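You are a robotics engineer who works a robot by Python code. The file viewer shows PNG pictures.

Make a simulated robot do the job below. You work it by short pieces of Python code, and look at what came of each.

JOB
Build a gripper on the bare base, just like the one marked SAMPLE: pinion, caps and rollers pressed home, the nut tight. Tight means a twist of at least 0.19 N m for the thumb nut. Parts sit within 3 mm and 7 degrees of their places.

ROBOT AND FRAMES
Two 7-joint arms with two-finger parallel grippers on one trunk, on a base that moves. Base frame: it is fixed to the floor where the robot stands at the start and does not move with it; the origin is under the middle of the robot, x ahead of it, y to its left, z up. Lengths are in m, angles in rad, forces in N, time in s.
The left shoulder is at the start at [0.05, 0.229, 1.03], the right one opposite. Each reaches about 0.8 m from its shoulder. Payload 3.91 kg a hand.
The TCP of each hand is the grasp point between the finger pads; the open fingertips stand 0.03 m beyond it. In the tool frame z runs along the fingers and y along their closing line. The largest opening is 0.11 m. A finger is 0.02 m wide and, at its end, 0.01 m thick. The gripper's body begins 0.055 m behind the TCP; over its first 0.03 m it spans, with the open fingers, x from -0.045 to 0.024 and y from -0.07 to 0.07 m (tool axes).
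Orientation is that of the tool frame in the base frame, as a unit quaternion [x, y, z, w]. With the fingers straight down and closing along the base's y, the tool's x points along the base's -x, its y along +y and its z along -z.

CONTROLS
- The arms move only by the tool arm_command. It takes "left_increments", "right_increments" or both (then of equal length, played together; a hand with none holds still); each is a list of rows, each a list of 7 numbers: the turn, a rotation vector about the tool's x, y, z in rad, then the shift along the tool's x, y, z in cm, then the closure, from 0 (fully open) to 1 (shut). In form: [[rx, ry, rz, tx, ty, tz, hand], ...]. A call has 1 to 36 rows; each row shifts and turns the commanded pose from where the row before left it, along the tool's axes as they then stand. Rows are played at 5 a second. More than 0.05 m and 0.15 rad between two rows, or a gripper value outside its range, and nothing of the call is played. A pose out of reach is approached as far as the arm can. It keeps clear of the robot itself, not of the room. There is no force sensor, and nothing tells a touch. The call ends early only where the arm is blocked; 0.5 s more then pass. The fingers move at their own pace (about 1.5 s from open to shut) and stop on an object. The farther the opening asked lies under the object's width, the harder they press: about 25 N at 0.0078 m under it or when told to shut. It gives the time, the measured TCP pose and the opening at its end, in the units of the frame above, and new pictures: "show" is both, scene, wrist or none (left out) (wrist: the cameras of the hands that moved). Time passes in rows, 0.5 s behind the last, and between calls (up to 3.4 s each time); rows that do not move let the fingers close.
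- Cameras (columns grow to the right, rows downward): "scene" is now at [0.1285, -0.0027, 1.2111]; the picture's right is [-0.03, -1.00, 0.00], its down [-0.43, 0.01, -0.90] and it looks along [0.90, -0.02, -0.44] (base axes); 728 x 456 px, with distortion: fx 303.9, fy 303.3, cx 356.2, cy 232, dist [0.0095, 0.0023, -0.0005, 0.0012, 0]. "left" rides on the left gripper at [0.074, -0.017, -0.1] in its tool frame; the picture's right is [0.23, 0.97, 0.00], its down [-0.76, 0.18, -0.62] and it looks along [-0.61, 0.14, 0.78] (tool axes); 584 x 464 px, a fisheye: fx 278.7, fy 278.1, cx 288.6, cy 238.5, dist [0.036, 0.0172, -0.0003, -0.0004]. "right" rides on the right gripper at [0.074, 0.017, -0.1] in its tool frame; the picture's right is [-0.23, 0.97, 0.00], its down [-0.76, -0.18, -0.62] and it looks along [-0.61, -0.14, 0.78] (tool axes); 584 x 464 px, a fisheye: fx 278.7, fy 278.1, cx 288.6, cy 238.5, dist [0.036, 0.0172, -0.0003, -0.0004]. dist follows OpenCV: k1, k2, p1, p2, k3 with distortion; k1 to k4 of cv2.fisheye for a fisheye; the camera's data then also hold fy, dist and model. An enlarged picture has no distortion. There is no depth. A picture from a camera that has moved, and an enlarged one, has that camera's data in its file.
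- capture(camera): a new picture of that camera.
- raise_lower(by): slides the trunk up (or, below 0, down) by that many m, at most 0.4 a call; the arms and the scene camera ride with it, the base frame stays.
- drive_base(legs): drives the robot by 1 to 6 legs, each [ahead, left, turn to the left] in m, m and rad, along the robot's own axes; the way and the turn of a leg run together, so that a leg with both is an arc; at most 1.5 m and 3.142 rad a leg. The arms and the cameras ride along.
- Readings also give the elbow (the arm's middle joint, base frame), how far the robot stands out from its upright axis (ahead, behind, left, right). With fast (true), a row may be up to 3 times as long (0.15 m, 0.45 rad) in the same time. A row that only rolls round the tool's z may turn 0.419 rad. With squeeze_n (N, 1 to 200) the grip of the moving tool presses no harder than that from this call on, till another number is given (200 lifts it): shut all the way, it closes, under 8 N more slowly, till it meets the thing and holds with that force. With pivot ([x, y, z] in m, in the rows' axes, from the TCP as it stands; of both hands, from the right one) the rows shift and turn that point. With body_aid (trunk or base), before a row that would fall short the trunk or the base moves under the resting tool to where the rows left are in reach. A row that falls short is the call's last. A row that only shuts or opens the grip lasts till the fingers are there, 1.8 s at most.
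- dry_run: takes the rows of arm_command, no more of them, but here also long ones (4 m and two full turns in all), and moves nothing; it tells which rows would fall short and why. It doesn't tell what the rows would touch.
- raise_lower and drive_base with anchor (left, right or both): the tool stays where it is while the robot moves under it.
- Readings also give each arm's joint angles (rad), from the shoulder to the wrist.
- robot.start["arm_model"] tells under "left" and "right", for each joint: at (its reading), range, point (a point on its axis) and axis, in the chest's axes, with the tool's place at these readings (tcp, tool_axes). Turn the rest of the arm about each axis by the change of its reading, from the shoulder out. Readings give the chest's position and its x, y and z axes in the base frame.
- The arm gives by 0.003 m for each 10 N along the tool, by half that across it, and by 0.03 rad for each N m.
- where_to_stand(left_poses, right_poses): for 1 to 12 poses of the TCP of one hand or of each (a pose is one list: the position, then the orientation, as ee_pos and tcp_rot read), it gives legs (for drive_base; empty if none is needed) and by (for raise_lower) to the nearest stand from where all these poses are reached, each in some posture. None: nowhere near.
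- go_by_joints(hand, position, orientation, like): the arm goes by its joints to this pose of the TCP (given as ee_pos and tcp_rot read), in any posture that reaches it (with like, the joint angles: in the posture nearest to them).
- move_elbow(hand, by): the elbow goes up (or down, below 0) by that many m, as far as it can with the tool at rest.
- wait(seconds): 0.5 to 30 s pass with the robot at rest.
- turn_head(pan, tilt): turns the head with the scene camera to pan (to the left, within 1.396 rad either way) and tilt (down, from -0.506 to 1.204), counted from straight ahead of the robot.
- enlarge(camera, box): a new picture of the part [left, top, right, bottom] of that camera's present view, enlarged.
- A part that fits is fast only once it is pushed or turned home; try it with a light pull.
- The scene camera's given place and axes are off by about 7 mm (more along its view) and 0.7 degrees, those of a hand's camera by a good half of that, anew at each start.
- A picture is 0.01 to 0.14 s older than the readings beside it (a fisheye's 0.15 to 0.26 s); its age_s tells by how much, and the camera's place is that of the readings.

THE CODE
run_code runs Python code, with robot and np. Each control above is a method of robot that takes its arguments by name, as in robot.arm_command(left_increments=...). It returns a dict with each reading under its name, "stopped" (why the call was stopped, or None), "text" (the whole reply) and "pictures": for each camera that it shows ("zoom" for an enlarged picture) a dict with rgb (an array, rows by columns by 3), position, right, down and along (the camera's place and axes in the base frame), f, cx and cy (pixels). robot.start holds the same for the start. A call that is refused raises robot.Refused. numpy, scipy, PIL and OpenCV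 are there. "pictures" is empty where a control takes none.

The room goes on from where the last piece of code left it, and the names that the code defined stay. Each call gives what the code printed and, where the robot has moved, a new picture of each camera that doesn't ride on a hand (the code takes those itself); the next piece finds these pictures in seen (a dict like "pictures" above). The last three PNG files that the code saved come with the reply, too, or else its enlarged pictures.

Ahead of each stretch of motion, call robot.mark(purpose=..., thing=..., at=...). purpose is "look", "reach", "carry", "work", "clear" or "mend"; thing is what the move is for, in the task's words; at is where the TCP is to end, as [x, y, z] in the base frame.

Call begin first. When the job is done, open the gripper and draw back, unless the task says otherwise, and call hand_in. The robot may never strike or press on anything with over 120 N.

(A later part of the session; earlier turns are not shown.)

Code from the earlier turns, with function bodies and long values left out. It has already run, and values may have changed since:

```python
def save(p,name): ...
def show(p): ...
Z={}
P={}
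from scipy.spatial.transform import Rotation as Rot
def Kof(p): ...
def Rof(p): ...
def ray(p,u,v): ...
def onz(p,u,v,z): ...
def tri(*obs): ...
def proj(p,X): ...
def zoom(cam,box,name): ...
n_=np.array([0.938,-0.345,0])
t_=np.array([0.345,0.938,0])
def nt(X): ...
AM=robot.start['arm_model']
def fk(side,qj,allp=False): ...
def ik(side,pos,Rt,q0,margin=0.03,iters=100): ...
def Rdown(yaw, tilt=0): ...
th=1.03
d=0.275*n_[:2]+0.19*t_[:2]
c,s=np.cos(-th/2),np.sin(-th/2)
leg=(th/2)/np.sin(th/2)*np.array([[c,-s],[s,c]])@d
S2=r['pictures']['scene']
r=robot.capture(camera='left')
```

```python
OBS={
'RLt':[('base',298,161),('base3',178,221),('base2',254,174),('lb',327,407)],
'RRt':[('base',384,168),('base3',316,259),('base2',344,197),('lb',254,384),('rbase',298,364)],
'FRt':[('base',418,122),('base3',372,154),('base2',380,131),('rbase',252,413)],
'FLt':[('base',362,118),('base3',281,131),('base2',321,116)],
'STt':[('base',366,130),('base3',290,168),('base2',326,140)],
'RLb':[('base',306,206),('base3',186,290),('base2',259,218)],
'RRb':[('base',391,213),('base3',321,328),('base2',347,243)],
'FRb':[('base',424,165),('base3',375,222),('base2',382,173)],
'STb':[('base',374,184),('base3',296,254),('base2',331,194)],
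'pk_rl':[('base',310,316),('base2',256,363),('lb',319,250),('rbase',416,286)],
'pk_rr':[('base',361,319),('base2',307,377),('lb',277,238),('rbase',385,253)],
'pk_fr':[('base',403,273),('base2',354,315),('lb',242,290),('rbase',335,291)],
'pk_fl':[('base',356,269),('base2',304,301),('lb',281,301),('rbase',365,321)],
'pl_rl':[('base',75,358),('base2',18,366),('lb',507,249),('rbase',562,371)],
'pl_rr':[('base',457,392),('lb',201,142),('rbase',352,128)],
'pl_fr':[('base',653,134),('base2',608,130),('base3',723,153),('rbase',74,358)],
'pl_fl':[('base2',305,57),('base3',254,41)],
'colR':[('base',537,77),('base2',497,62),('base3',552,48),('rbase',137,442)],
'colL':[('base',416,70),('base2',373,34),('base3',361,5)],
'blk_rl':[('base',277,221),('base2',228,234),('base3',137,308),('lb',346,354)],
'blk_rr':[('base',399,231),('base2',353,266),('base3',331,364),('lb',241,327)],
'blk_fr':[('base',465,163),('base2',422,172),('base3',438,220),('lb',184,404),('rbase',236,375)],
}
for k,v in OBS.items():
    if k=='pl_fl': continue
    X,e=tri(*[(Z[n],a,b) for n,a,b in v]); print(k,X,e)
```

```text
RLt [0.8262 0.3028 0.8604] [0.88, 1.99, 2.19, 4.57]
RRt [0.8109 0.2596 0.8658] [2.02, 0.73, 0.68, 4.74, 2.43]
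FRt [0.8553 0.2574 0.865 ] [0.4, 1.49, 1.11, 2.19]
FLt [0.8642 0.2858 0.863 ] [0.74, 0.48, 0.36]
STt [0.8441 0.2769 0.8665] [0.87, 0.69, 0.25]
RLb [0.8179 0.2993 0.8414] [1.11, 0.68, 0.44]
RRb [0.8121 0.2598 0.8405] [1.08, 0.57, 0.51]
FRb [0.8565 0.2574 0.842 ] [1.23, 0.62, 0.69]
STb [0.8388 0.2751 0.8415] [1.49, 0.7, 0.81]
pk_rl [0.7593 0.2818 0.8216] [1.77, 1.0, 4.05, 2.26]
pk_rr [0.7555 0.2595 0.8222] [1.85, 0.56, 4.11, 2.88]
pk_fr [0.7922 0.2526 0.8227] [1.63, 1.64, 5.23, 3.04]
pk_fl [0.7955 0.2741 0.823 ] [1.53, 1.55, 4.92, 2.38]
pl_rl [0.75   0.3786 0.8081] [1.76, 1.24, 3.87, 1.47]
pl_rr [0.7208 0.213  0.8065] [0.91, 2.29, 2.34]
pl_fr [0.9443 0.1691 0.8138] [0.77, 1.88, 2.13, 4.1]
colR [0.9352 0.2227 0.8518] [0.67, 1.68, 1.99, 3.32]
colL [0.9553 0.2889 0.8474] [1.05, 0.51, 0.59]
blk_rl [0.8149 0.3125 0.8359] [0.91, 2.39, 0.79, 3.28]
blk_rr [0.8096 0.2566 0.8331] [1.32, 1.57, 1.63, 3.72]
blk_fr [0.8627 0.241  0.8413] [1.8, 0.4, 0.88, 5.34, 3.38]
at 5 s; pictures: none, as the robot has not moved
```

```python
ST=dict(r=robot.wait.__self__ and None) if False else {}
CH_p=np.array([0.3245,0.0838,1.0296]); CH_R=Rot.from_euler('z',1.0205).as_matrix()
def ikw(pos,Rw,q0,side='right'):
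    qq,e=ik(side,CH_R.T@(np.array(pos)-CH_p),CH_R.T@Rw,q0)
    _,_,pts,_=fk(side,qq,True)
    return qq,e,CH_R@pts[3]+CH_p
SH=CH_p+CH_R@np.array([0.05,-0.229,0]); print('shoulder',SH,nt(SH))
qflip=np.array([1.887,0.653,-1.133,1.988,2.10,-2.0,1.51])
q0=np.array([1.3,0.8,-1.2,1.7,1.2,-1.6,1.0])
for nm,X,yaw,tl in [('base',[0.80,0.25,0.97],0.3,0),('base',[0.84,0.277,0.87],-0.18,0),('pocket',[0.775,0.267,0.86],-0.18,0),('servo',[1.075,-0.19,0.845],0.9,0),('cap1',[1.165,-0.066,0.835],-0.12,0.2),('cap2',[1.117,-0.22,0.835],-0.38,0.15),('roller2',[1.008,-0.408,0.835],-0.73,0.2),('nut',[1.115,-0.145,0.835],-0.3,0.0),('link2',[0.795,-0.335,0.835],-0.3,0),('sp',[0.816,-0.175,0.835],-0.3,0),('green',[0.89,-0.16,0.835],1.1,0)]:
    qq,e,el=ikw(X,Rdown(yaw,tl),q0); print(nm,qq,round(e,4),el,np.linalg.norm(np.array(X)-SH))
print(onz(Z['sample2'],178,35,0.8),nt(onz(Z['sample2'],178,35,0.8)),nt(onz(Z['sample2'],700,160,0.8)),nt(onz(Z['parts2'],660,90,0.8)),nt(onz(Z['parts2'],60,192,0.8)))
```

```text
shoulder [0.5458 0.0067 1.0296] [0.5097 0.1946 1.0296]
base [ 1.5717  1.1628 -1.1319  1.9514  1.7441 -1.9771  1.5451] 0.0 [ 0.8552 -0.0194  1.0382] 0.3568773603412961
base [ 1.2259  1.1315 -1.0426  1.8437  1.4863 -1.8144  1.8641] 0.0 [ 0.853  -0.015   0.9892] 0.43021315182005426
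pocket [ 1.1821  1.1287 -1.0415  2.0643  1.5075 -1.8009  2.0855] 0.0 [ 0.8521 -0.0158  0.9827] 0.3860735849794174
servo [ 1.0848  1.8439 -1.3428  0.9183  1.8196 -1.4578 -0.8042] 0.0 [ 0.7758 -0.1993  1.0638] 0.5939403012490201
cap1 [ 1.1448  1.4785 -1.0844  0.7124  1.4268 -1.3959  0.3706] 0.0 [ 0.8315 -0.1148  1.019 ] 0.6530765376467939
cap2 [ 1.0786  1.7538 -1.3613  0.7076  1.7846 -1.319   0.3585] 0.0 [ 0.7925 -0.1809  1.0508] 0.6445699869408883
roller2 [ 1.315   2.1017 -1.739   0.7401  1.8773 -1.2229  0.3655] 0.0 [ 0.7109 -0.2545  1.0617] 0.6506985819046639
nut [ 1.0297  1.6171 -1.1241  0.6733  1.6591 -1.5311  0.3806] 0.0 [ 0.8144 -0.1492  1.0351] 0.6203346176210863
link2 [ 0.4861  2.5356 -2.0402  1.7346  2.8323 -0.696  -0.3975] 0.0036 [ 0.6448 -0.1976  1.2417] 0.4654945746005971
sp [ 0.1563  2.5356 -1.6165  2.0978  2.8323 -0.4711 -0.0081] 0.0203 [ 0.69   -0.1274  1.2699] 0.37928623998369754
green [ 1.154   2.4141 -1.535   1.9211  1.7869 -1.2392 -0.6029] 0.0 [ 0.63   -0.2788  1.1185] 0.4290604023951681
[1.404  0.5128 0.8   ] [1.14   0.9654 0.8   ] [1.1497 0.6694 0.8   ] [ 1.1546 -0.0949  0.8   ] [1.1408 0.459  0.8   ]
at 5 s; pictures: none, as the robot has not moved
```

```python
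def scan(X,Rw,N=60,seed=0):
    rs=np.random.RandomState(seed); rg=np.array(AM['right']['range']); out=[]
    for i in range(N):
        q0_=rs.uniform(rg[:,0],rg[:,1]); q0_[5]=-abs(q0_[5])
        qq,e,el=ikw(X,Rw,q0_)
        if e<1e-4 and qq[5]<0:
            m=np.min(np.minimum(qq-rg[:,0],rg[:,1]-qq)); out.append((qq,el,m))
    return out
for nm,X,yaw,tl in [('link2',[0.795,-0.335,0.835],-0.3,0),('sp',[0.816,-0.175,0.835],-0.3,0),('gear2',[0.852,-0.244,0.835],-0.3,0),('cap',[0.885,-0.02,0.835],-0.3,0),('green',[0.89,-0.16,0.835],1.1,0)]:
    o=scan(X,Rdown(yaw,tl),80); o.sort(key=lambda a:a[0][2]); print(nm)
    for qq,el,m in o[::max(1,len(o)//9)]: print('  ',qq.round(2),el.round(2),round(m,2))
```

```text
link2
   [ 0.    2.34 -2.1   1.75 -2.59 -0.75 -1.06] [ 0.74 -0.13  1.23] 0.22
   [-0.23  2.25 -2.08  1.74 -2.31 -0.87 -1.26] [ 0.78 -0.1   1.21] 0.31
   [-0.33  2.22 -2.06  1.74 -2.21 -0.92 -1.32] [ 0.79 -0.09  1.2 ] 0.35
   [-1.12  2.05 -1.78  1.74 -1.74 -1.35 -1.51] [ 0.85 -0.05  1.09] 0.03
   [ 2.92  0.88  1.06  1.75 -2.31 -0.86 -1.25] [ 0.78 -0.1   1.21] 0.04
   [ 1.93  1.09  1.41  1.75 -1.7  -1.39 -1.52] [ 0.85 -0.04  1.08] 0.62
   [ 1.88  1.1   1.43  1.75 -1.69 -1.41 -1.52] [ 0.85 -0.04  1.07] 0.59
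   [ 1.28  1.1   1.73  1.74 -1.46 -1.69 -1.52] [ 0.85 -0.04  0.99] 0.32
   [ 1.27  1.09  1.74  1.75 -1.45 -1.7  -1.52] [ 0.85 -0.04  0.99] 0.31
   [ 1.26  1.09  1.74  1.74 -1.45 -1.7  -1.52] [ 0.85 -0.04  0.99] 0.31
   [ 1.17  1.09  1.78  1.74 -1.41 -1.74 -1.52] [ 0.85 -0.04  0.98] 0.26
   [ 1.1   1.08  1.81  1.74 -1.39 -1.78 -1.51] [ 0.85 -0.04  0.97] 0.23
   [ 1.03  1.07  1.85  1.75 -1.35 -1.82 -1.5 ] [ 0.84 -0.05  0.96] 0.19
   [ 1.03  1.07  1.85  1.74 -1.35 -1.82 -1.5 ] [ 0.84 -0.05  0.96] 0.19
   [ 0.97  1.06  1.87  1.74 -1.33 -1.84 -1.5 ] [ 0.84 -0.05  0.95] 0.16
   [ 0.94  1.06  1.88  1.75 -1.31 -1.86 -1.49] [ 0.84 -0.05  0.95] 0.15
   [ 0.74  1.02  1.96  1.74 -1.21 -1.96 -1.46] [ 0.83 -0.06  0.92] 0.04
sp
   [ 2.67  0.55  1.54  2.15 -2.26 -0.66 -1.05] [0.76 0.01 1.26] 0.3
   [-1.12  0.48  1.58  2.15  1.34 -1.96  0.76] [ 0.56 -0.28  0.91] 0.03
   [-1.12  0.48  1.58  2.15  1.34 -1.97  0.76] [ 0.56 -0.28  0.91] 0.03
   [-1.12  0.48  1.58  2.15  1.34 -1.97  0.76] [ 0.56 -0.28  0.91] 0.03
   [-1.11  0.48  1.58  2.15  1.34 -1.97  0.76] [ 0.56 -0.28  0.91] 0.04
   [-1.11  0.48  1.58  2.15  1.34 -1.97  0.76] [ 0.56 -0.28  0.91] 0.03
   [ 1.62  0.57  1.58  2.15 -1.59 -1.51 -1.39] [0.83 0.12 1.04] 0.36
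   [ 1.19  0.56  1.6   2.15 -1.39 -1.89 -1.36] [0.82 0.11 0.94] 0.12
   [ 1.18  0.56  1.6   2.15 -1.38 -1.9  -1.36] [0.82 0.11 0.93] 0.11
   [ 1.11  0.55  1.61  2.15 -1.34 -1.96 -1.35] [0.82 0.11 0.92] 0.05
gear2
   [-0.07  2.45 -1.74  1.86 -2.83 -0.63 -0.64] [ 0.73 -0.09  1.26] 0.03
   [ 0.29  2.5  -1.74  1.86  2.81 -0.63 -0.12] [ 0.68 -0.16  1.26] 0.05
   [ 0.53  2.54 -1.73  1.86  2.46 -0.73  0.16] [ 0.64 -0.2   1.24] 0.03
   [ 2.46  0.76  1.45  1.86 -2.11 -0.93 -1.16] [ 0.81 -0.    1.2 ] 0.5
   [-1.12  0.53  1.63  1.86  1.27 -1.95  0.5 ] [ 0.57 -0.28  0.92] 0.03
   [-1.12  0.53  1.63  1.86  1.26 -1.95  0.5 ] [ 0.57 -0.28  0.92] 0.03
   [-1.11  0.53  1.63  1.86  1.26 -1.96  0.5 ] [ 0.57 -0.28  0.92] 0.04
   [-1.11  0.53  1.63  1.86  1.26 -1.96  0.5 ] [ 0.57 -0.28  0.92] 0.04
   [ 1.18  0.78  1.65  1.86 -1.36 -1.84 -1.31] [0.84 0.05 0.95] 0.17
   [ 1.13  0.78  1.66  1.86 -1.33 -1.88 -1.3 ] [0.84 0.04 0.94] 0.13
   [ 0.99  0.77  1.68  1.86 -1.24 -1.98 -1.27] [0.83 0.03 0.91] 0.03
cap
   [ 2.3   2.21 -1.95  2.09  1.32 -1.98  1.24] [ 0.7  -0.23  0.91] 0.03
   [ 0.95  2.17 -1.27  2.09  1.76 -1.21  1.26] [ 0.71 -0.24  1.13] 0.4
   [ 0.51  2.28 -1.1   2.09  1.97 -0.93  1.17] [ 0.71 -0.19  1.2 ] 0.29
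   [-0.07  2.54 -1.01  2.09  2.65 -0.54  0.65] [ 0.72 -0.07  1.27] 0.03
   [-0.85  0.94  1.2   2.09  1.32 -1.97  1.24] [ 0.7  -0.23  0.91] 0.04
   [-0.9   0.95  1.22  2.09  1.34 -1.94  1.25] [ 0.7  -0.24  0.92] 0.07
   [-1.1   0.99  1.31  2.09  1.42 -1.82  1.27] [ 0.7  -0.25  0.95] 0.05
   [-1.12  0.99  1.32  2.09  1.42 -1.8   1.27] [ 0.7  -0.25  0.96] 0.03
   [ 1.17  0.11  1.38  2.09 -1.33 -1.96 -0.8 ] [0.74 0.22 0.92] 0.04
   [ 1.28  0.1   1.43  2.09 -1.4  -1.85 -0.82] [0.74 0.23 0.95] 0.16
   [ 1.45  0.08  1.52  2.09 -1.49 -1.68 -0.84] [0.74 0.24 0.99] 0.32
green
   [ 2.12  2.43 -1.65  1.92  1.26 -1.98 -0.64] [ 0.63 -0.27  0.91] 0.03
   [ 1.36  2.41 -1.56  1.92  1.68 -1.39 -0.58] [ 0.62 -0.29  1.08] 0.16
   [ 0.63  2.44 -1.48  1.92  2.16 -0.86 -0.79] [ 0.66 -0.22  1.21] 0.13
   [ 0.1   2.48 -1.45  1.92  2.83 -0.6  -1.3 ] [ 0.71 -0.12  1.26] 0.03
   [-1.02  0.71  1.49  1.92  1.26 -1.97 -0.64] [ 0.63 -0.27  0.91] 0.03
   [-1.04  0.71  1.5   1.92  1.28 -1.96 -0.63] [ 0.63 -0.27  0.92] 0.05
   [-1.07  0.71  1.5   1.92  1.29 -1.94 -0.62] [ 0.63 -0.27  0.92] 0.07
   [-1.12  0.72  1.5   1.92  1.32 -1.9  -0.61] [ 0.63 -0.28  0.93] 0.03
   [ 1.2   0.53  1.54  1.92 -1.34 -1.88 -2.49] [0.82 0.12 0.94] 0.13
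   [ 1.33  0.53  1.56  1.92 -1.42 -1.77 -2.52] [0.83 0.13 0.97] 0.24
   [ 2.03  0.55  1.64  1.92 -1.85 -1.16 -2.48] [0.82 0.11 1.14] 0.52
at 5 s; pictures: none, as the robot has not moved
```

```python
from scipy.spatial.transform import Slerp
LAST=dict(r=r)
def tcp(r,side='right'): return np.array(r[side+'_ee_pos'],float),Rot.from_quat(r[side+'_tcp_rot']).as_matrix()
print([k for k in r.keys()])
C=dict(p=np.array([0.611,0.2872,1.064]),R=Rot.from_quat([-0.488,0.873,0,0]).as_matrix(),g=0.0)
def yawof(Rw): return float(np.arctan2(-Rw[1,0],-Rw[0,0]))
def rows_from(poses,p0,R0):
    rows=[]
    for p,Rw,g in poses:
        rv=Rot.from_matrix(R0.T@Rw).as_rotvec(); t=R0.T@(p-p0)*100
        rows.append([float(x) for x in (*rv,*t,g)]); p0,R0=p,Rw
    return rows
def dry(wps):
    poses=[(np.array(p,float),Rw,C['g']) for p,Rw in wps]
    return robot.dry_run(right_increments=rows_from(poses,C['p'],C['R']))['text']
print(yawof(C['R']))
B0=([0.80,0.24,0.96],Rdown(-0.18))
for nm,X,yaw,tl in [('base',[0.84,0.277,0.87],-0.18,0),('servo',[1.075,-0.19,0.845],-2.24,0),('cap1',[1.165,-0.066,0.835],-0.12,0.2),('cap2',[1.117,-0.22,0.835],-0.38,0.15),('roller2',[1.008,-0.408,0.835],-0.73,0.2),('nut',[1.115,-0.145,0.835],-0.3,0.0),('link2',[0.795,-0.335,0.835],-0.3,0),('link2b',[0.795,-0.335,0.835],-3.2,0),('sp',[0.816,-0.175,0.835],-0.3,0),('gear2',[0.852,-0.244,0.835],-0.6,0),('green',[0.89,-0.16,0.835],-1.9,0),('cover',[0.963,-0.32,0.835],-0.6,0)]:
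    X=np.array(X); print(nm,'::',dry([B0,(X+[0,0,0.07],Rdown(yaw,tl)),(X,Rdown(yaw,tl)),(X+[0,0,0.07],Rdown(yaw,tl)),([0.84,0.277,0.92],Rdown(yaw if yaw<-2 else -0.18,tl))]))
```

```text
['stopped', 'text', 'taken', 'pictures']
1.0194412426625987
base :: every row is in reach
servo :: every row is in reach
cap1 :: every row is in reach
cap2 :: every row is in reach
roller2 :: every row is in reach
nut :: every row is in reach
link2 :: right hand would fall short: row 2, 3, 4, 5 (row 2: joint 2, 6 at its end (1 is at the shoulder); short by 0.189 m and 0.052 rad; another posture of the arm reaches the last pose; with body_aid the robot looks for a place from which the rows are in reach)
link2b :: right hand would fall short: row 2, 3, 4, 5 (row 2: joint 2, 6 at its end (1 is at the shoulder); short by 0.191 m and 0.995 rad; another posture of the arm reaches the last pose; with body_aid the robot looks for a place from which the rows are in reach)
sp :: right hand would fall short: row 2, 3, 4 (row 2: joint 2, 6 at its end (1 is at the shoulder); short by 0.006 m and 0.0 rad; another posture of the arm reaches the last pose; with body_aid the robot looks for a place from which the rows are in reach)
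gear2 :: right hand would fall short: row 3 (row 3: joint 2, 6 at its end (1 is at the shoulder); short by 0.041 m and 0.0 rad; another posture of the arm reaches the last pose; with body_aid the robot looks for a place from which the rows are in reach)
green :: every row is in reach
cover :: every row is in reach
at 5 s; pictures: scene
```

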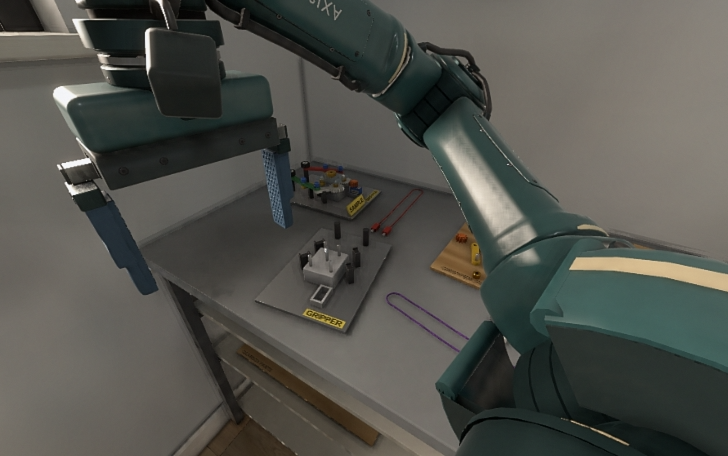

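```python
print('knee',nt(onz(P['r2'],250,25,0.38)),nt(onz(P['r2'],254,38,0.38)),'shelf3',nt(onz(P['r2'],222,5,0.26)),nt(onz(P['r2'],300,170,0.26)),'edge',nt(onz(P['r2'],180,5,0.80)))
AX=np.array([0.3243,0.0831,0])
def emu(X,Rw,dt,dh,dn=0):
    Rz=Rot.from_euler('z',-dh).as_matrix()
    return AX+Rz@(np.array(X)-AX-dt*t_-dn*n_),Rz@Rw
tests=[('rollerL',[0.955,0.289,0.90],-0.18,0),('servo',[1.075,-0.19,0.845],-2.24,0),('cap1',[1.165,-0.066,0.835],-0.05,0.3),('cap2',[1.117,-0.22,0.835],-0.3,0.15),('roller2',[1.008,-0.408,0.835],-0.6,0.1),('nut',[1.115,-0.145,0.835],-0.3,0.0),('link2',[0.795,-0.335,0.835],-0.3,0),('sp',[0.816,-0.175,0.835],-0.3,0),('gear2',[0.852,-0.244,0.835],-0.6,0),('green',[0.89,-0.16,0.835],-1.9,0)]
for dt,dh in [(-0.06,0),(-0.1,0),(-0.06,-0.15),(-0.1,-0.15),(-0.14,0)]:
  print('---',dt,dh)
  for nm,X,yaw,tl in tests:
    X=np.array(X); w=[B0,(X+[0,0,0.06],Rdown(yaw,tl)),(X,Rdown(yaw,tl)),(X+[0,0,0.06],Rdown(yaw,tl)),([0.84,0.277,0.92],Rdown(yaw if yaw<-2 else -0.18,tl))]
    tx=dry([emu(a,b,dt,dh) for a,b in w])
    if 'every row' not in tx: print(nm,tx[27:150])
```

```text
knee [0.5053 0.3144 0.38  ] [0.5114 0.3497 0.38  ] shelf3 [0.5592 0.2058 0.26  ] [0.5769 0.8018 0.26  ] edge [0.5341 0.3016 0.8   ]
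--- -0.06 0
link2 : row 2, 3, 4, 5 (row 2: joint 2, 6 at its end (1 is at the shoulder); short by 0.11 m and 0.017 rad; another posture of th
--- -0.1 0
link2 : row 2, 3, 4 (row 2: joint 2, 6 at its end (1 is at the shoulder); short by 0.049 m and 0.017 rad; another posture of the 
--- -0.06 -0.15
--- -0.1 -0.15
rollerL : row 2, 3, 4 (row 2: the arm is stretched; short by 0.016 m and 0.0 rad; another posture of the arm reaches the last pose;
cap1 : row 2, 3, 4 (row 2: the arm is stretched; short by 0.008 m and 0.0 rad; another posture of the arm reaches the last pose;
nut : row 2, 3, 4 (row 2: the arm is stretched; short by 0.013 m and 0.0 rad; another posture of the arm reaches the last pose;
--- -0.14 0
rollerL : row 2, 3, 4 (row 2: the arm is stretched; short by 0.02 m and 0.0 rad; another posture of the arm reaches the last pose; 
cap1 : row 2, 3, 4 (row 2: the arm is stretched; short by 0.008 m and 0.0 rad; another posture of the arm reaches the last pose;
nut : row 2, 3, 4 (row 2: the arm is stretched; short by 0.012 m and 0.0 rad; another posture of the arm reaches the last pose;
link2 : row 3 (row 3: joint 2, 6 at its end (1 is at the shoulder); short by 0.031 m and 0.0 rad; another posture of the arm reac
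at 5 s; pictures: scene
```

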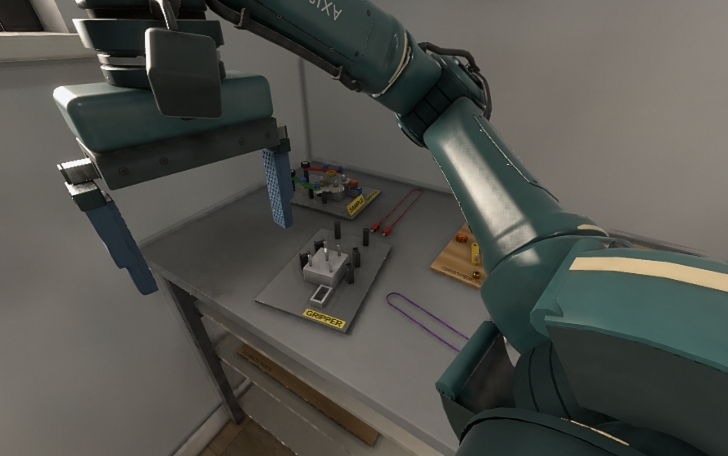

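```python
robot.mark(purpose='reach',thing='stand from which all gripper parts and the base are in reach',at=[0.618,0.186,1.064])
r=robot.drive_base(legs=[[-0.0578,-0.0161,-0.15]])
print(r['text']); S3=r['pictures']['scene']; show(S3)
print(nt(np.array(r['robot x, y, heading'])))
C['p'],C['R']=tcp(r); LAST['r']=r
def zoomat(cam,pic,X,half,name,aspect=None):
    u,v=proj(pic,X)[0]; a=aspect or (728/456 if cam=='scene' else 1.0)
    Hh,W=pic['rgb'].shape[:2]
    b=[u-half*a,v-half,u+half*a,v+half]
    b=[max(0,b[0]),max(0,b[1]),min(W,b[2]),min(Hh,b[3])]
    return zoom(cam,b,name)
zoomat('scene',S3,[0.85,0.27,0.84],40,'base4')
zoomat('scene',S3,[1.17,0.38,0.84],30,'sample4')
rr=robot.capture(camera='right'); P['r3']=rr['pictures']['right']; save(P['r3'],'r3.png')
```

```text
clock: 5.9
left_ee_pos: [0.5133, 0.4547, 1.1286]
left_tcp_rot: [-0.423, 0.906, 0.0, -0.001]
left_gripper_width: 0.1098
left_joint angles: [2.114, 0.396, -1.454, 1.271, -1.154, 2.011, -2.142]
left_elbow: [0.2446, 0.4693, 1.1847]
right_ee_pos: [0.6182, 0.1884, 1.0642]
right_tcp_rot: [-0.422, 0.906, 0.0, 0.0]
right_gripper_width: 0.1099
right_joint angles: [1.887, 0.654, -1.133, 1.988, -1.04, 2.011, -1.628]
right_elbow: [0.8, -0.0073, 1.1166]
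trunk travel left (down, up): [-0.25, 0.253]
robot x, y, heading: [0.306, 0.0266, 0.879]
stands out: [0.507, 0.295, 0.396, 0.472]
chest position: [0.3052, 0.0276, 1.0301]
chest axes: [[0.6426, 0.7662, 0.0003], [-0.7662, 0.6426, 0.0003], [0.0, -0.0004, 1.0]]
head pan, tilt: [-0.798, 0.6]
{'position': array([0.4184, 0.057 , 1.1965]), 'right': array([ 0.0744, -0.9972, -0.0004]), 'down': array([-0.5632, -0.0417, -0.8253]), 'along': array([ 0.823 ,  0.0616, -0.5647]), 'f': 303.9, 'cx': 356.2, 'cy': 232.0, 'fy': 303.3, 'dist': array([ 0.0095,  0.0023, -0.0005,  0.0012,  0.    ]), 'model': 'radial', 'age_s': 0.053, 'rgb': (456, 728, 3)}
[0.2779 0.1305 0.879 ]
at 6 s; pictures: scene, base4.png, sample4.png, r3.png
```

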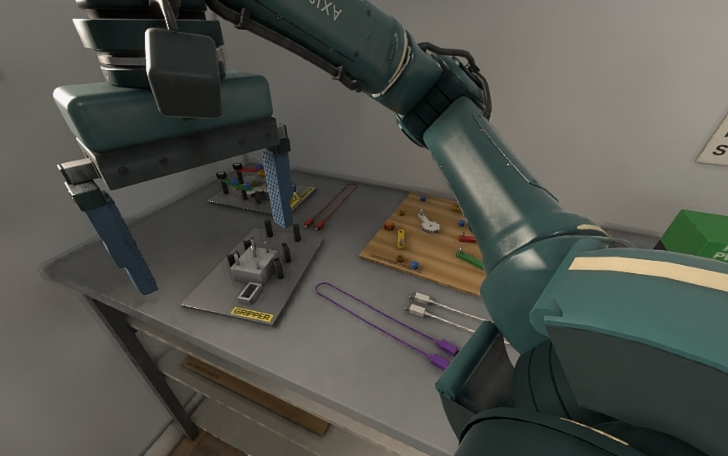

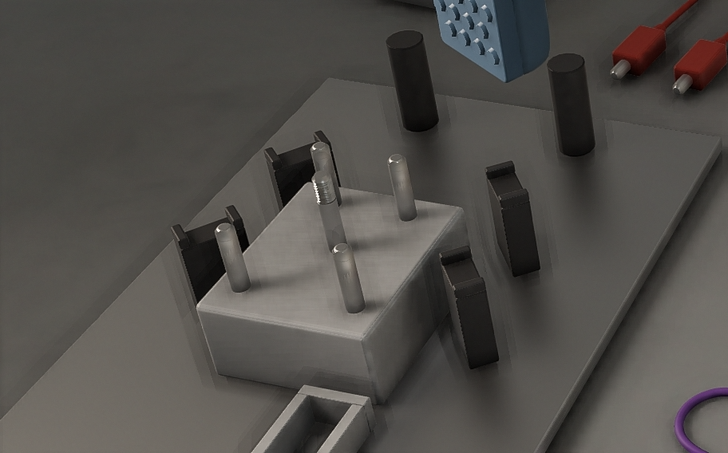

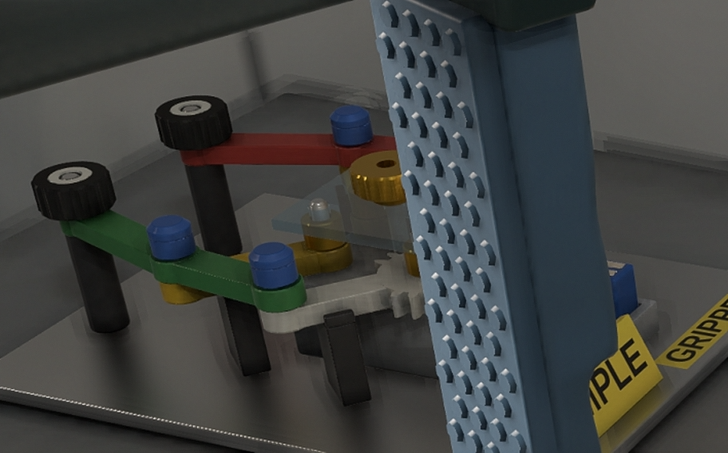

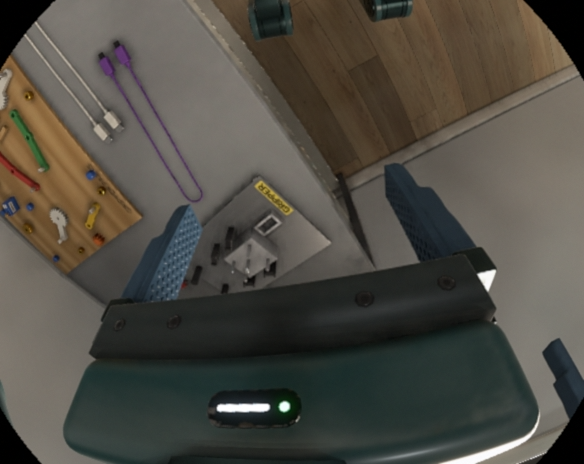

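```python
zoomat('right',P['r3'],[0.83,0.275,0.83],75,'rbase3')
LOG=[]
def path(wps,v=0.035,w=0.125,g=None,ease=True,minrows=1):
    # wps: list of (p,R); rounded polyline, returns poses
    ps=[C['p']]+[np.array(a,float) for a,b in wps]; Rs=[C['R']]+[b for a,b in wps]
    seg=[max(np.linalg.norm(ps[i+1]-ps[i])/v,Rot.from_matrix(Rs[i].T@Rs[i+1]).magnitude()/w,1e-6) for i in range(len(wps))]
    cs=np.r_[0,np.cumsum(seg)]; T=cs[-1]
    if ease and T>2:
        N=int(np.ceil(T+1.0)); sp=np.ones(N); sp[0]=0.5; sp[-1]=0.4
        if N>5: sp[-2]=0.8
    else:
        N=max(minrows,int(np.ceil(T))); sp=np.ones(N)
    s=np.cumsum(sp)/sp.sum()*T
    sl=Slerp(cs,Rot.from_matrix(np.array(Rs)))
    out=[]
    for k,x in enumerate(s):
        x=min(x,T); p=np.array([np.interp(x,cs,[a[j] for a in ps]) for j in range(3)])
        gg=C['g'] if g is None else C['g']+(g-C['g'])*min(1,(k+1)/max(1,int(N*0.7)))
        out.append((p,sl(x).as_matrix(),gg))
    return out
def play(poses,squeeze=None,quiet=False):
    res=None
    for i in range(0,len(poses),36):
        ch=poses[i:i+36]; rows=rows_from(ch,C['p'],C['R'])
        kw=dict(right_increments=rows,show='wrist' if i+36>=len(poses) else 'none')
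        if squeeze: kw['squeeze_n']=squeeze
        res=robot.arm_command(**kw)
        C['p'],C['R'],C['g']=ch[-1]
        LAST['r']=res
        if res['stopped']: print('STOPPED',res['stopped']); print(res['text']); break
    if 'right' in res['pictures']: LAST['w']=res['pictures']['right']
    p,Rw=tcp(res)
    LOG.append(dict(cp=C['p'].copy(),cR=C['R'].copy(),p=p,R=Rw,w={k:v for k,v in LAST.get('w',{}).items() if k!='rgb'},q=res['right_joint angles'],chest=res['chest position']))
    if not quiet: print('t',res['clock'],'tcp',p,'meas-cmd mm',((p-C['p'])*1000).round(1),'rot mrad',(Rot.from_matrix(Rw@C['R'].T).as_rotvec()*1000).round(1),'width',res['right_gripper_width'],'elbow',res['right_elbow'],'q',res['right_joint angles'],'chest',res['chest position'])
    return res
def move(wps,**k):
    sq=k.pop('squeeze',None); return play(path(wps,**k),squeeze=sq)
def wpic(name=None):
    p=robot.capture(camera='right')['pictures']['right']; LAST['w']=p
    if name: P[name]=p; Z[name]=p; save(p,name+'.png')
    return p
robot.mark(purpose='reach',thing='servo (passing over the bare base)',at=[1.075,-0.19,0.85])
r=move([([0.845,0.255,0.935],Rdown(-0.18))])
print(r['text'])
w=wpic('w1')
zoomat('right',w,[0.835,0.275,0.85],60,'w1a')
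zoomat('right',w,[0.775,0.267,0.82],50,'w1b')
```

```text
t 8.4 tcp [0.8456 0.2547 0.9364] meas-cmd mm [ 0.6 -0.3  1.4] rot mrad [-3.6  4.3  3.8] width 0.1099 elbow [0.8141, -0.0446, 1.0909] q [1.852, 0.791, -1.693, 1.452, -1.382, 1.676, -1.433] chest [0.3052, 0.0276, 1.0299]
clock: 8.4
left_ee_pos: [0.5134, 0.4546, 1.1283]
left_tcp_rot: [-0.423, 0.906, 0.0, -0.001]
left_gripper_width: 0.1098
left_joint angles: [2.114, 0.396, -1.454, 1.271, -1.154, 2.011, -2.142]
left_elbow: [0.2433, 0.471, 1.1859]
right_ee_pos: [0.8456, 0.2547, 0.9364]
right_tcp_rot: [0.088, 0.996, -0.002, -0.002]
right_gripper_width: 0.1099
right_joint angles: [1.852, 0.791, -1.693, 1.452, -1.382, 1.676, -1.433]
right_elbow: [0.8141, -0.0446, 1.0909]
right joints allow a turn about the tool's z of: [4.538, -1.571]
trunk travel left (down, up): [-0.25, 0.253]
robot x, y, heading: [0.3059, 0.0263, 0.879]
stands out: [0.587, 0.295, 0.397, 0.501]
chest position: [0.3052, 0.0276, 1.0299]
chest axes: [[0.6429, 0.766, 0.0], [-0.766, 0.6429, 0.0], [0.0001, 0.0, 1.0]]
head pan, tilt: [-0.798, 0.6]
at 8 s; pictures: scene, w1.png, w1a.png, w1b.png
```

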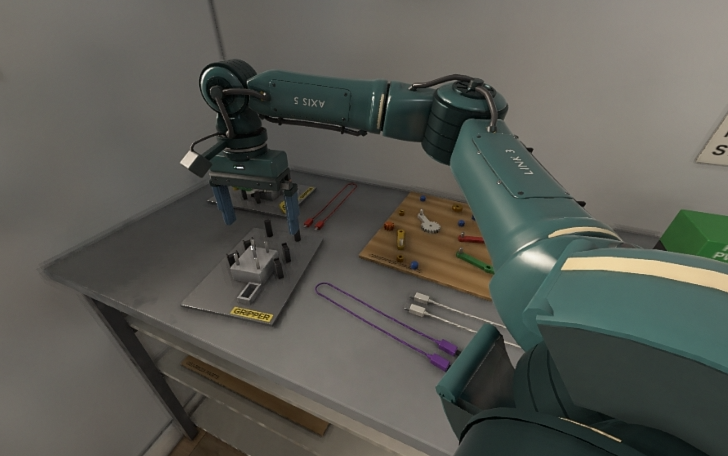

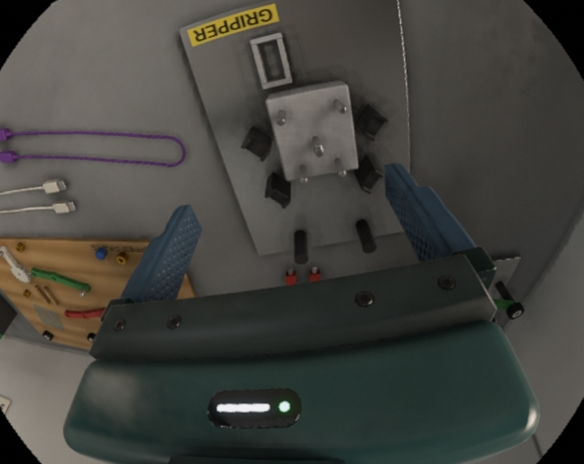

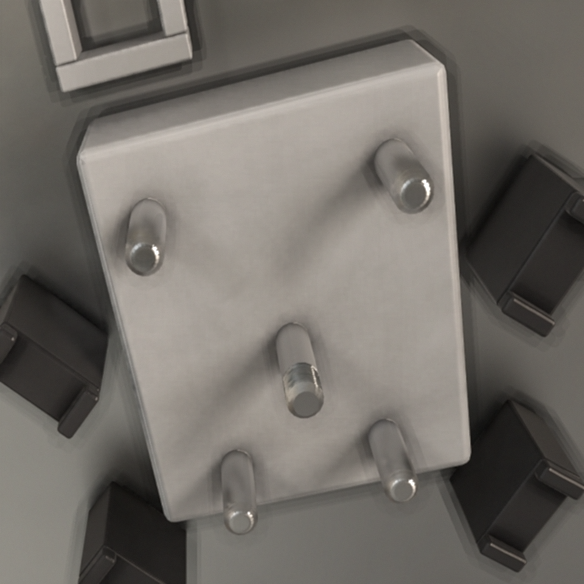

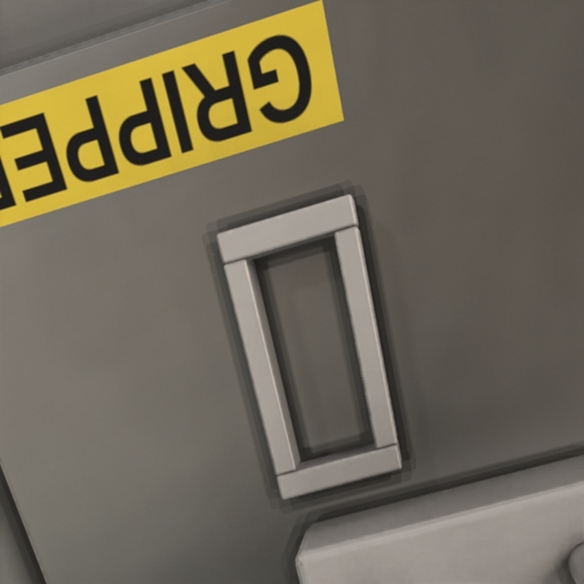

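```python
zoom('right',[170,0,430,270],'w1c')
zoom('right',[140,185,238,283],'fA0')
zoom('right',[365,145,463,243],'fB0')
FW={'fA0':0.1099,'fB0':0.1099}
```

```text
at 8 s; pictures: w1c.png, fA0.png, fB0.png
```

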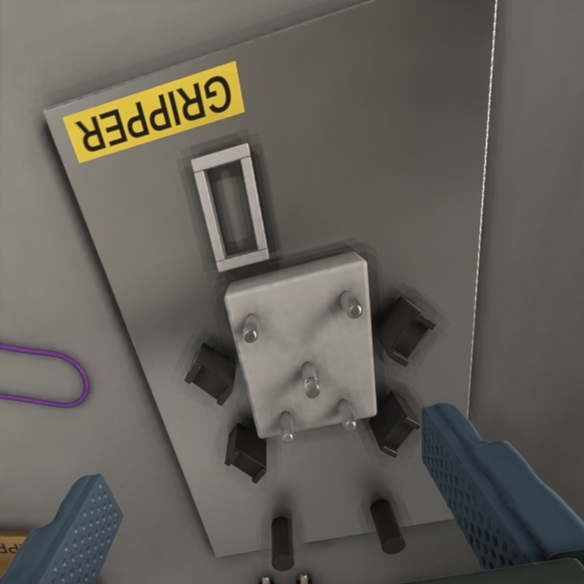

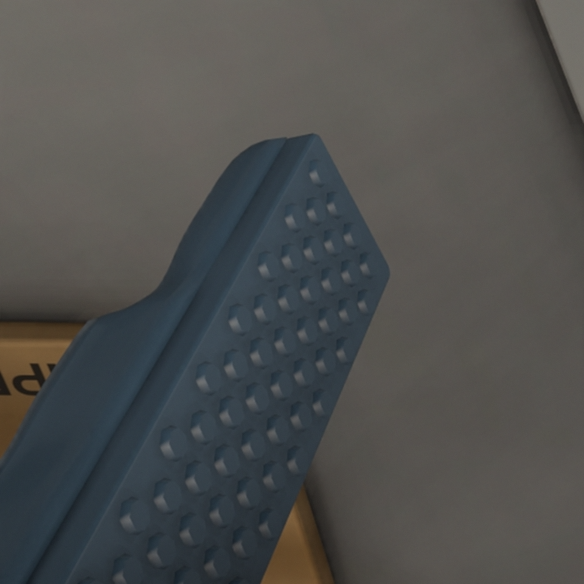

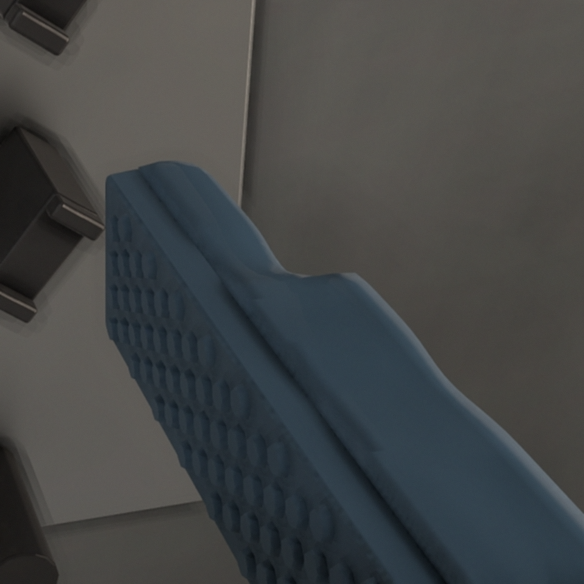

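```python
zoom('right',[235,115,335,215],'w1d')
zoom('right',[310,100,410,200],'w1e')
zoom('scene',[190,175,320,257],'s_f')
```

```text
at 8 s; pictures: w1d.png, w1e.png, s_f.png
```

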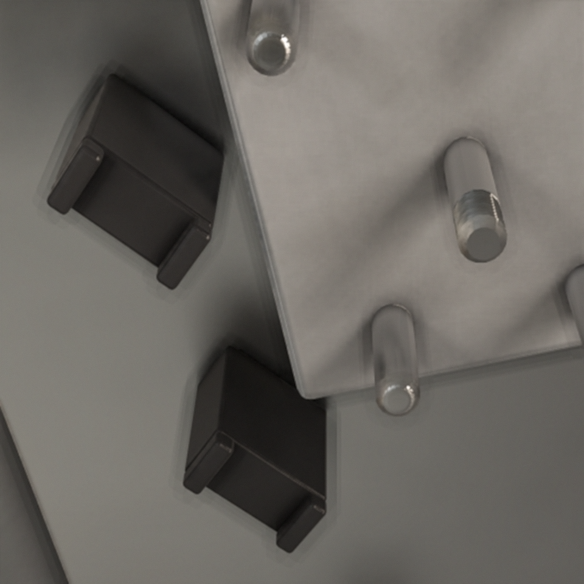

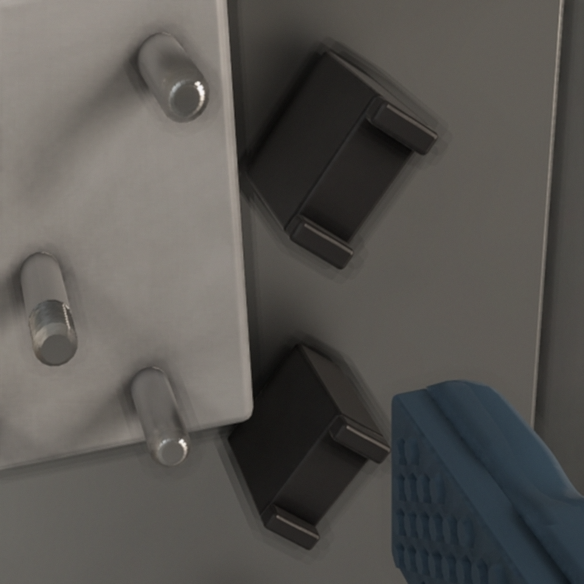

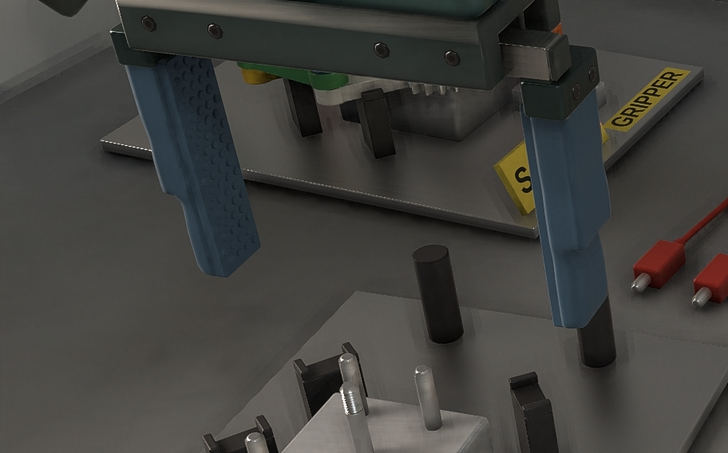

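```python
r=move([([1.0,-0.04,0.935],Rdown(-1.55))],g=0.4)
w=wpic('w2')
zoom('right',[150,20,470,300],'w2a')
zoomat('scene',r['pictures'].get('scene',S3),[1.17,0.38,0.84],30,'sample5')
```

```text
t 11.3 tcp [ 0.9994 -0.0411  0.9342] meas-cmd mm [-0.6 -1.1 -0.8] rot mrad [ 1.4 -1.4 -2.4] width 0.066 elbow [0.7822, -0.2356, 1.0483] q [1.901, 1.445, -1.641, 1.372, -1.581, 1.829, -0.794] chest [0.3051, 0.0276, 1.0299]
at 11 s; pictures: scene, w2.png, w2a.png, sample5.png
```

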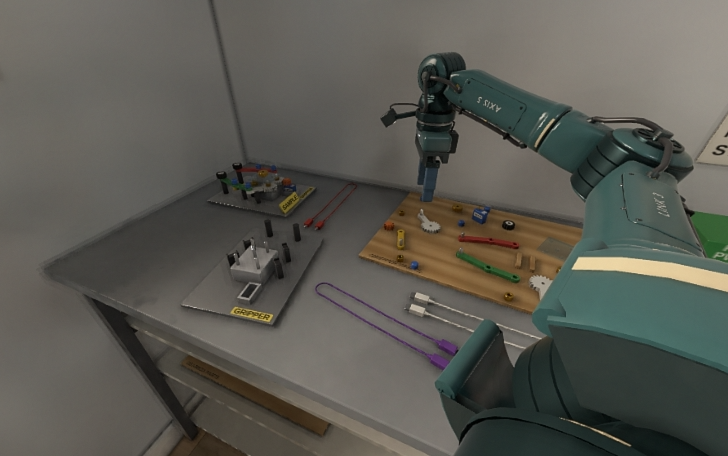

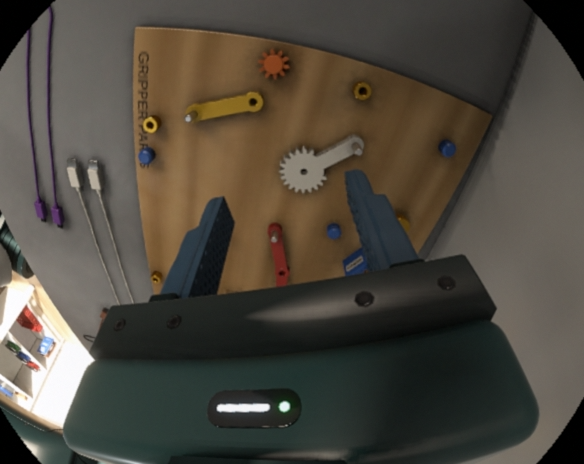

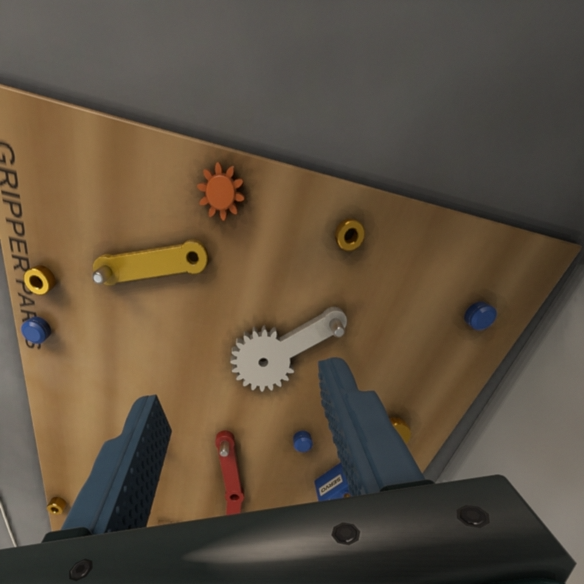

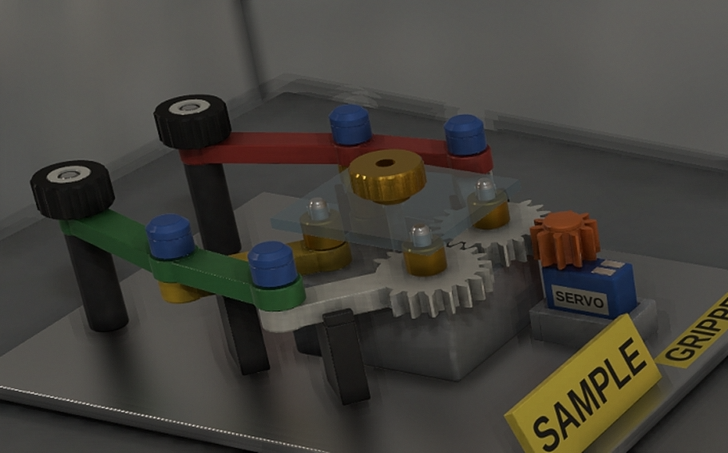

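```python
zoom('right',[272,115,370,213],'w2gear')
zoom('right',[180,40,300,160],'w2link')
zoom('right',[195,160,385,300],'w2f')
zoom('right',[170,175,268,273],'fA1'); zoom('right',[320,150,418,248],'fB1'); FW['fA1']=FW['fB1']=0.066
zoom('right',[335,65,475,175],'w2cap'); zoom('right',[110,90,208,188],'w2cap2')
zoom('scene',[375,185,475,248],'sp1'); zoom('scene',[445,195,545,258],'sp2'); zoom('scene',[375,225,475,288],'sp3'); zoom('scene',[475,235,575,305],'sp4')
zoom('scene',[252,165,312,203],'sample6')
for n in ['w2gear','w2link','sp2']: save(Z[n],n+'.png')
```

```text
at 11 s; pictures: w2gear.png, w2link.png, sp2.png
```

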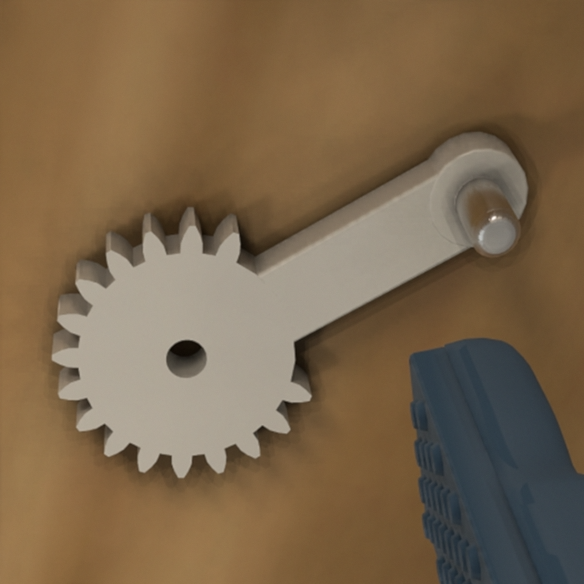

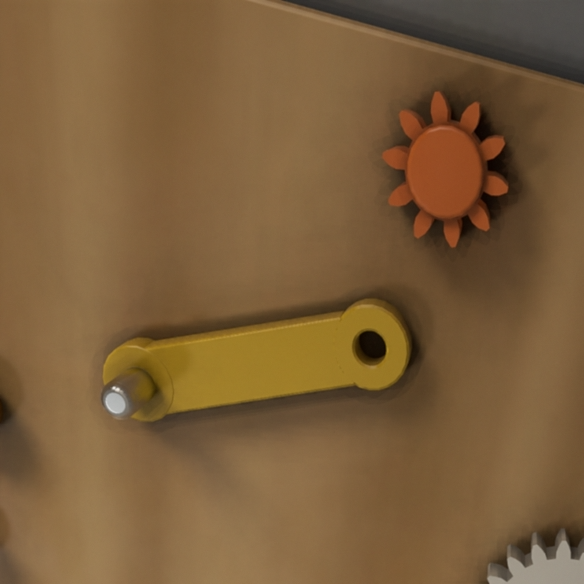

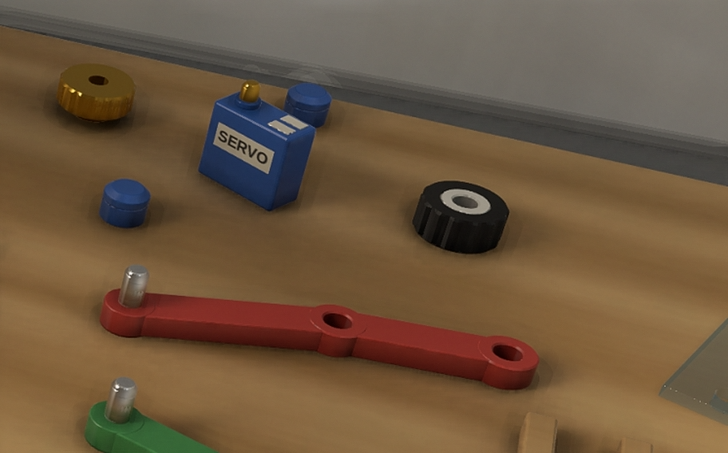

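```python
print('red pin',tri((Z['sp2'],137,271),(Z['w2a'],224,452)))
print('red midhole',tri((Z['sp2'],337,321),(Z['w2a'],234,497)))
print('cap3',tri((Z['sp2'],127,188),(Z['w2a'],303,443)))
for z in [0.80,0.806]:
    a=onz(Z['sp2'],199,173,z);b=onz(Z['sp2'],270,210,z);c=onz(Z['sp2'],297,197,z)
    print(a,b,c,np.linalg.norm(a-b),np.linalg.norm(c-b),np.arctan2(*(a-b)[1::-1]),(a+c)/2)
for n in ['sp1','sp4','sample6']: save(Z[n],n+'.png')
```

```text
red pin (array([ 0.9669, -0.1289,  0.8289]), [1.14, 1.14])
red midhole (array([ 0.9609, -0.1875,  0.8176]), [1.56, 1.56])
cap3 (array([ 1.0244, -0.1388,  0.8218]), [1.6, 1.6])
[ 1.0732 -0.1787  0.8   ] [ 1.0512 -0.1968  0.8   ] [ 1.0601 -0.208   0.8   ] 0.028498876287791738 0.01430869267885956 0.6872331068019633 [ 1.0666 -0.1934  0.8   ]
[ 1.0633 -0.1752  0.806 ] [ 1.0416 -0.193   0.806 ] [ 1.0504 -0.204   0.806 ] 0.028067402006371537 0.014092058421798783 0.6872331068019663 [ 1.0568 -0.1896  0.806 ]
at 11 s; pictures: sp1.png, sp4.png, sample6.png
```

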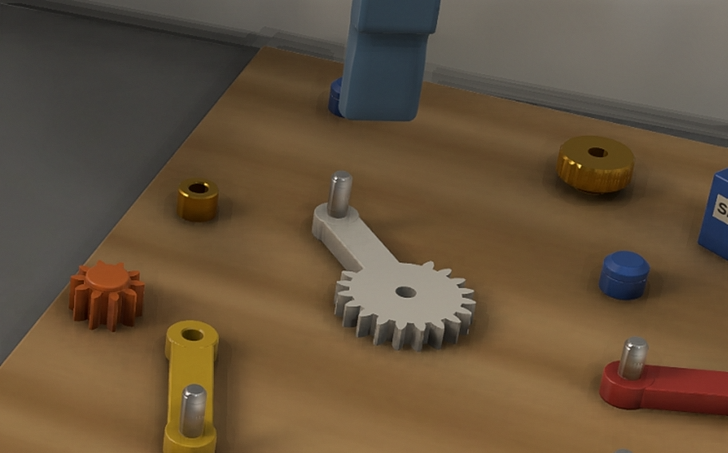

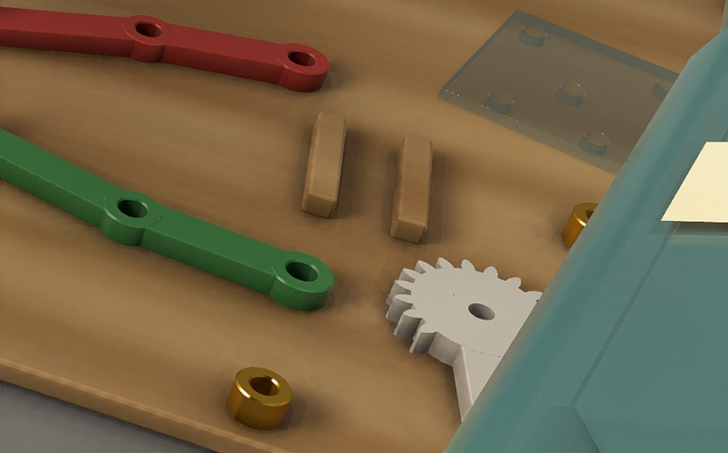

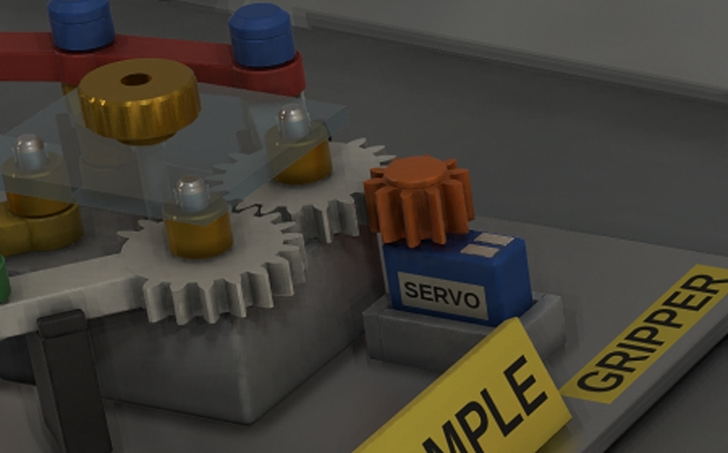

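```python
print('wall',nt(onz(P['w2'],505,95,0.80)),nt(onz(P['w2'],432,250,0.80)),nt(onz(P['w2'],532,12,0.80)))
r=move([([1.045,-0.18,0.925],Rdown(-2.40)),([1.051,-0.187,0.905],Rdown(-2.455))],g=0.66)
w=wpic('w3')
zoomat('right',w,[1.051,-0.187,0.845],65,'w3a')
zoomat('scene',S3,[1.051,-0.187,0.85],36,'w3s')
```

```text
wall [1.143  0.3925 0.8   ] [1.1422 0.2011 0.8   ] [1.1424 0.4757 0.8   ]
t 14.3 tcp [ 1.05   -0.1871  0.9057] meas-cmd mm [-1.  -0.1  0.7] rot mrad [ 1.2  2.6 -1.4] width 0.0376 elbow [0.7657, -0.2604, 1.0364] q [1.84, 1.552, -1.597, 1.014, -1.696, 1.78, -0.365] chest [0.3051, 0.0276, 1.0299]
at 14 s; pictures: scene, w3.png, w3a.png, w3s.png
```

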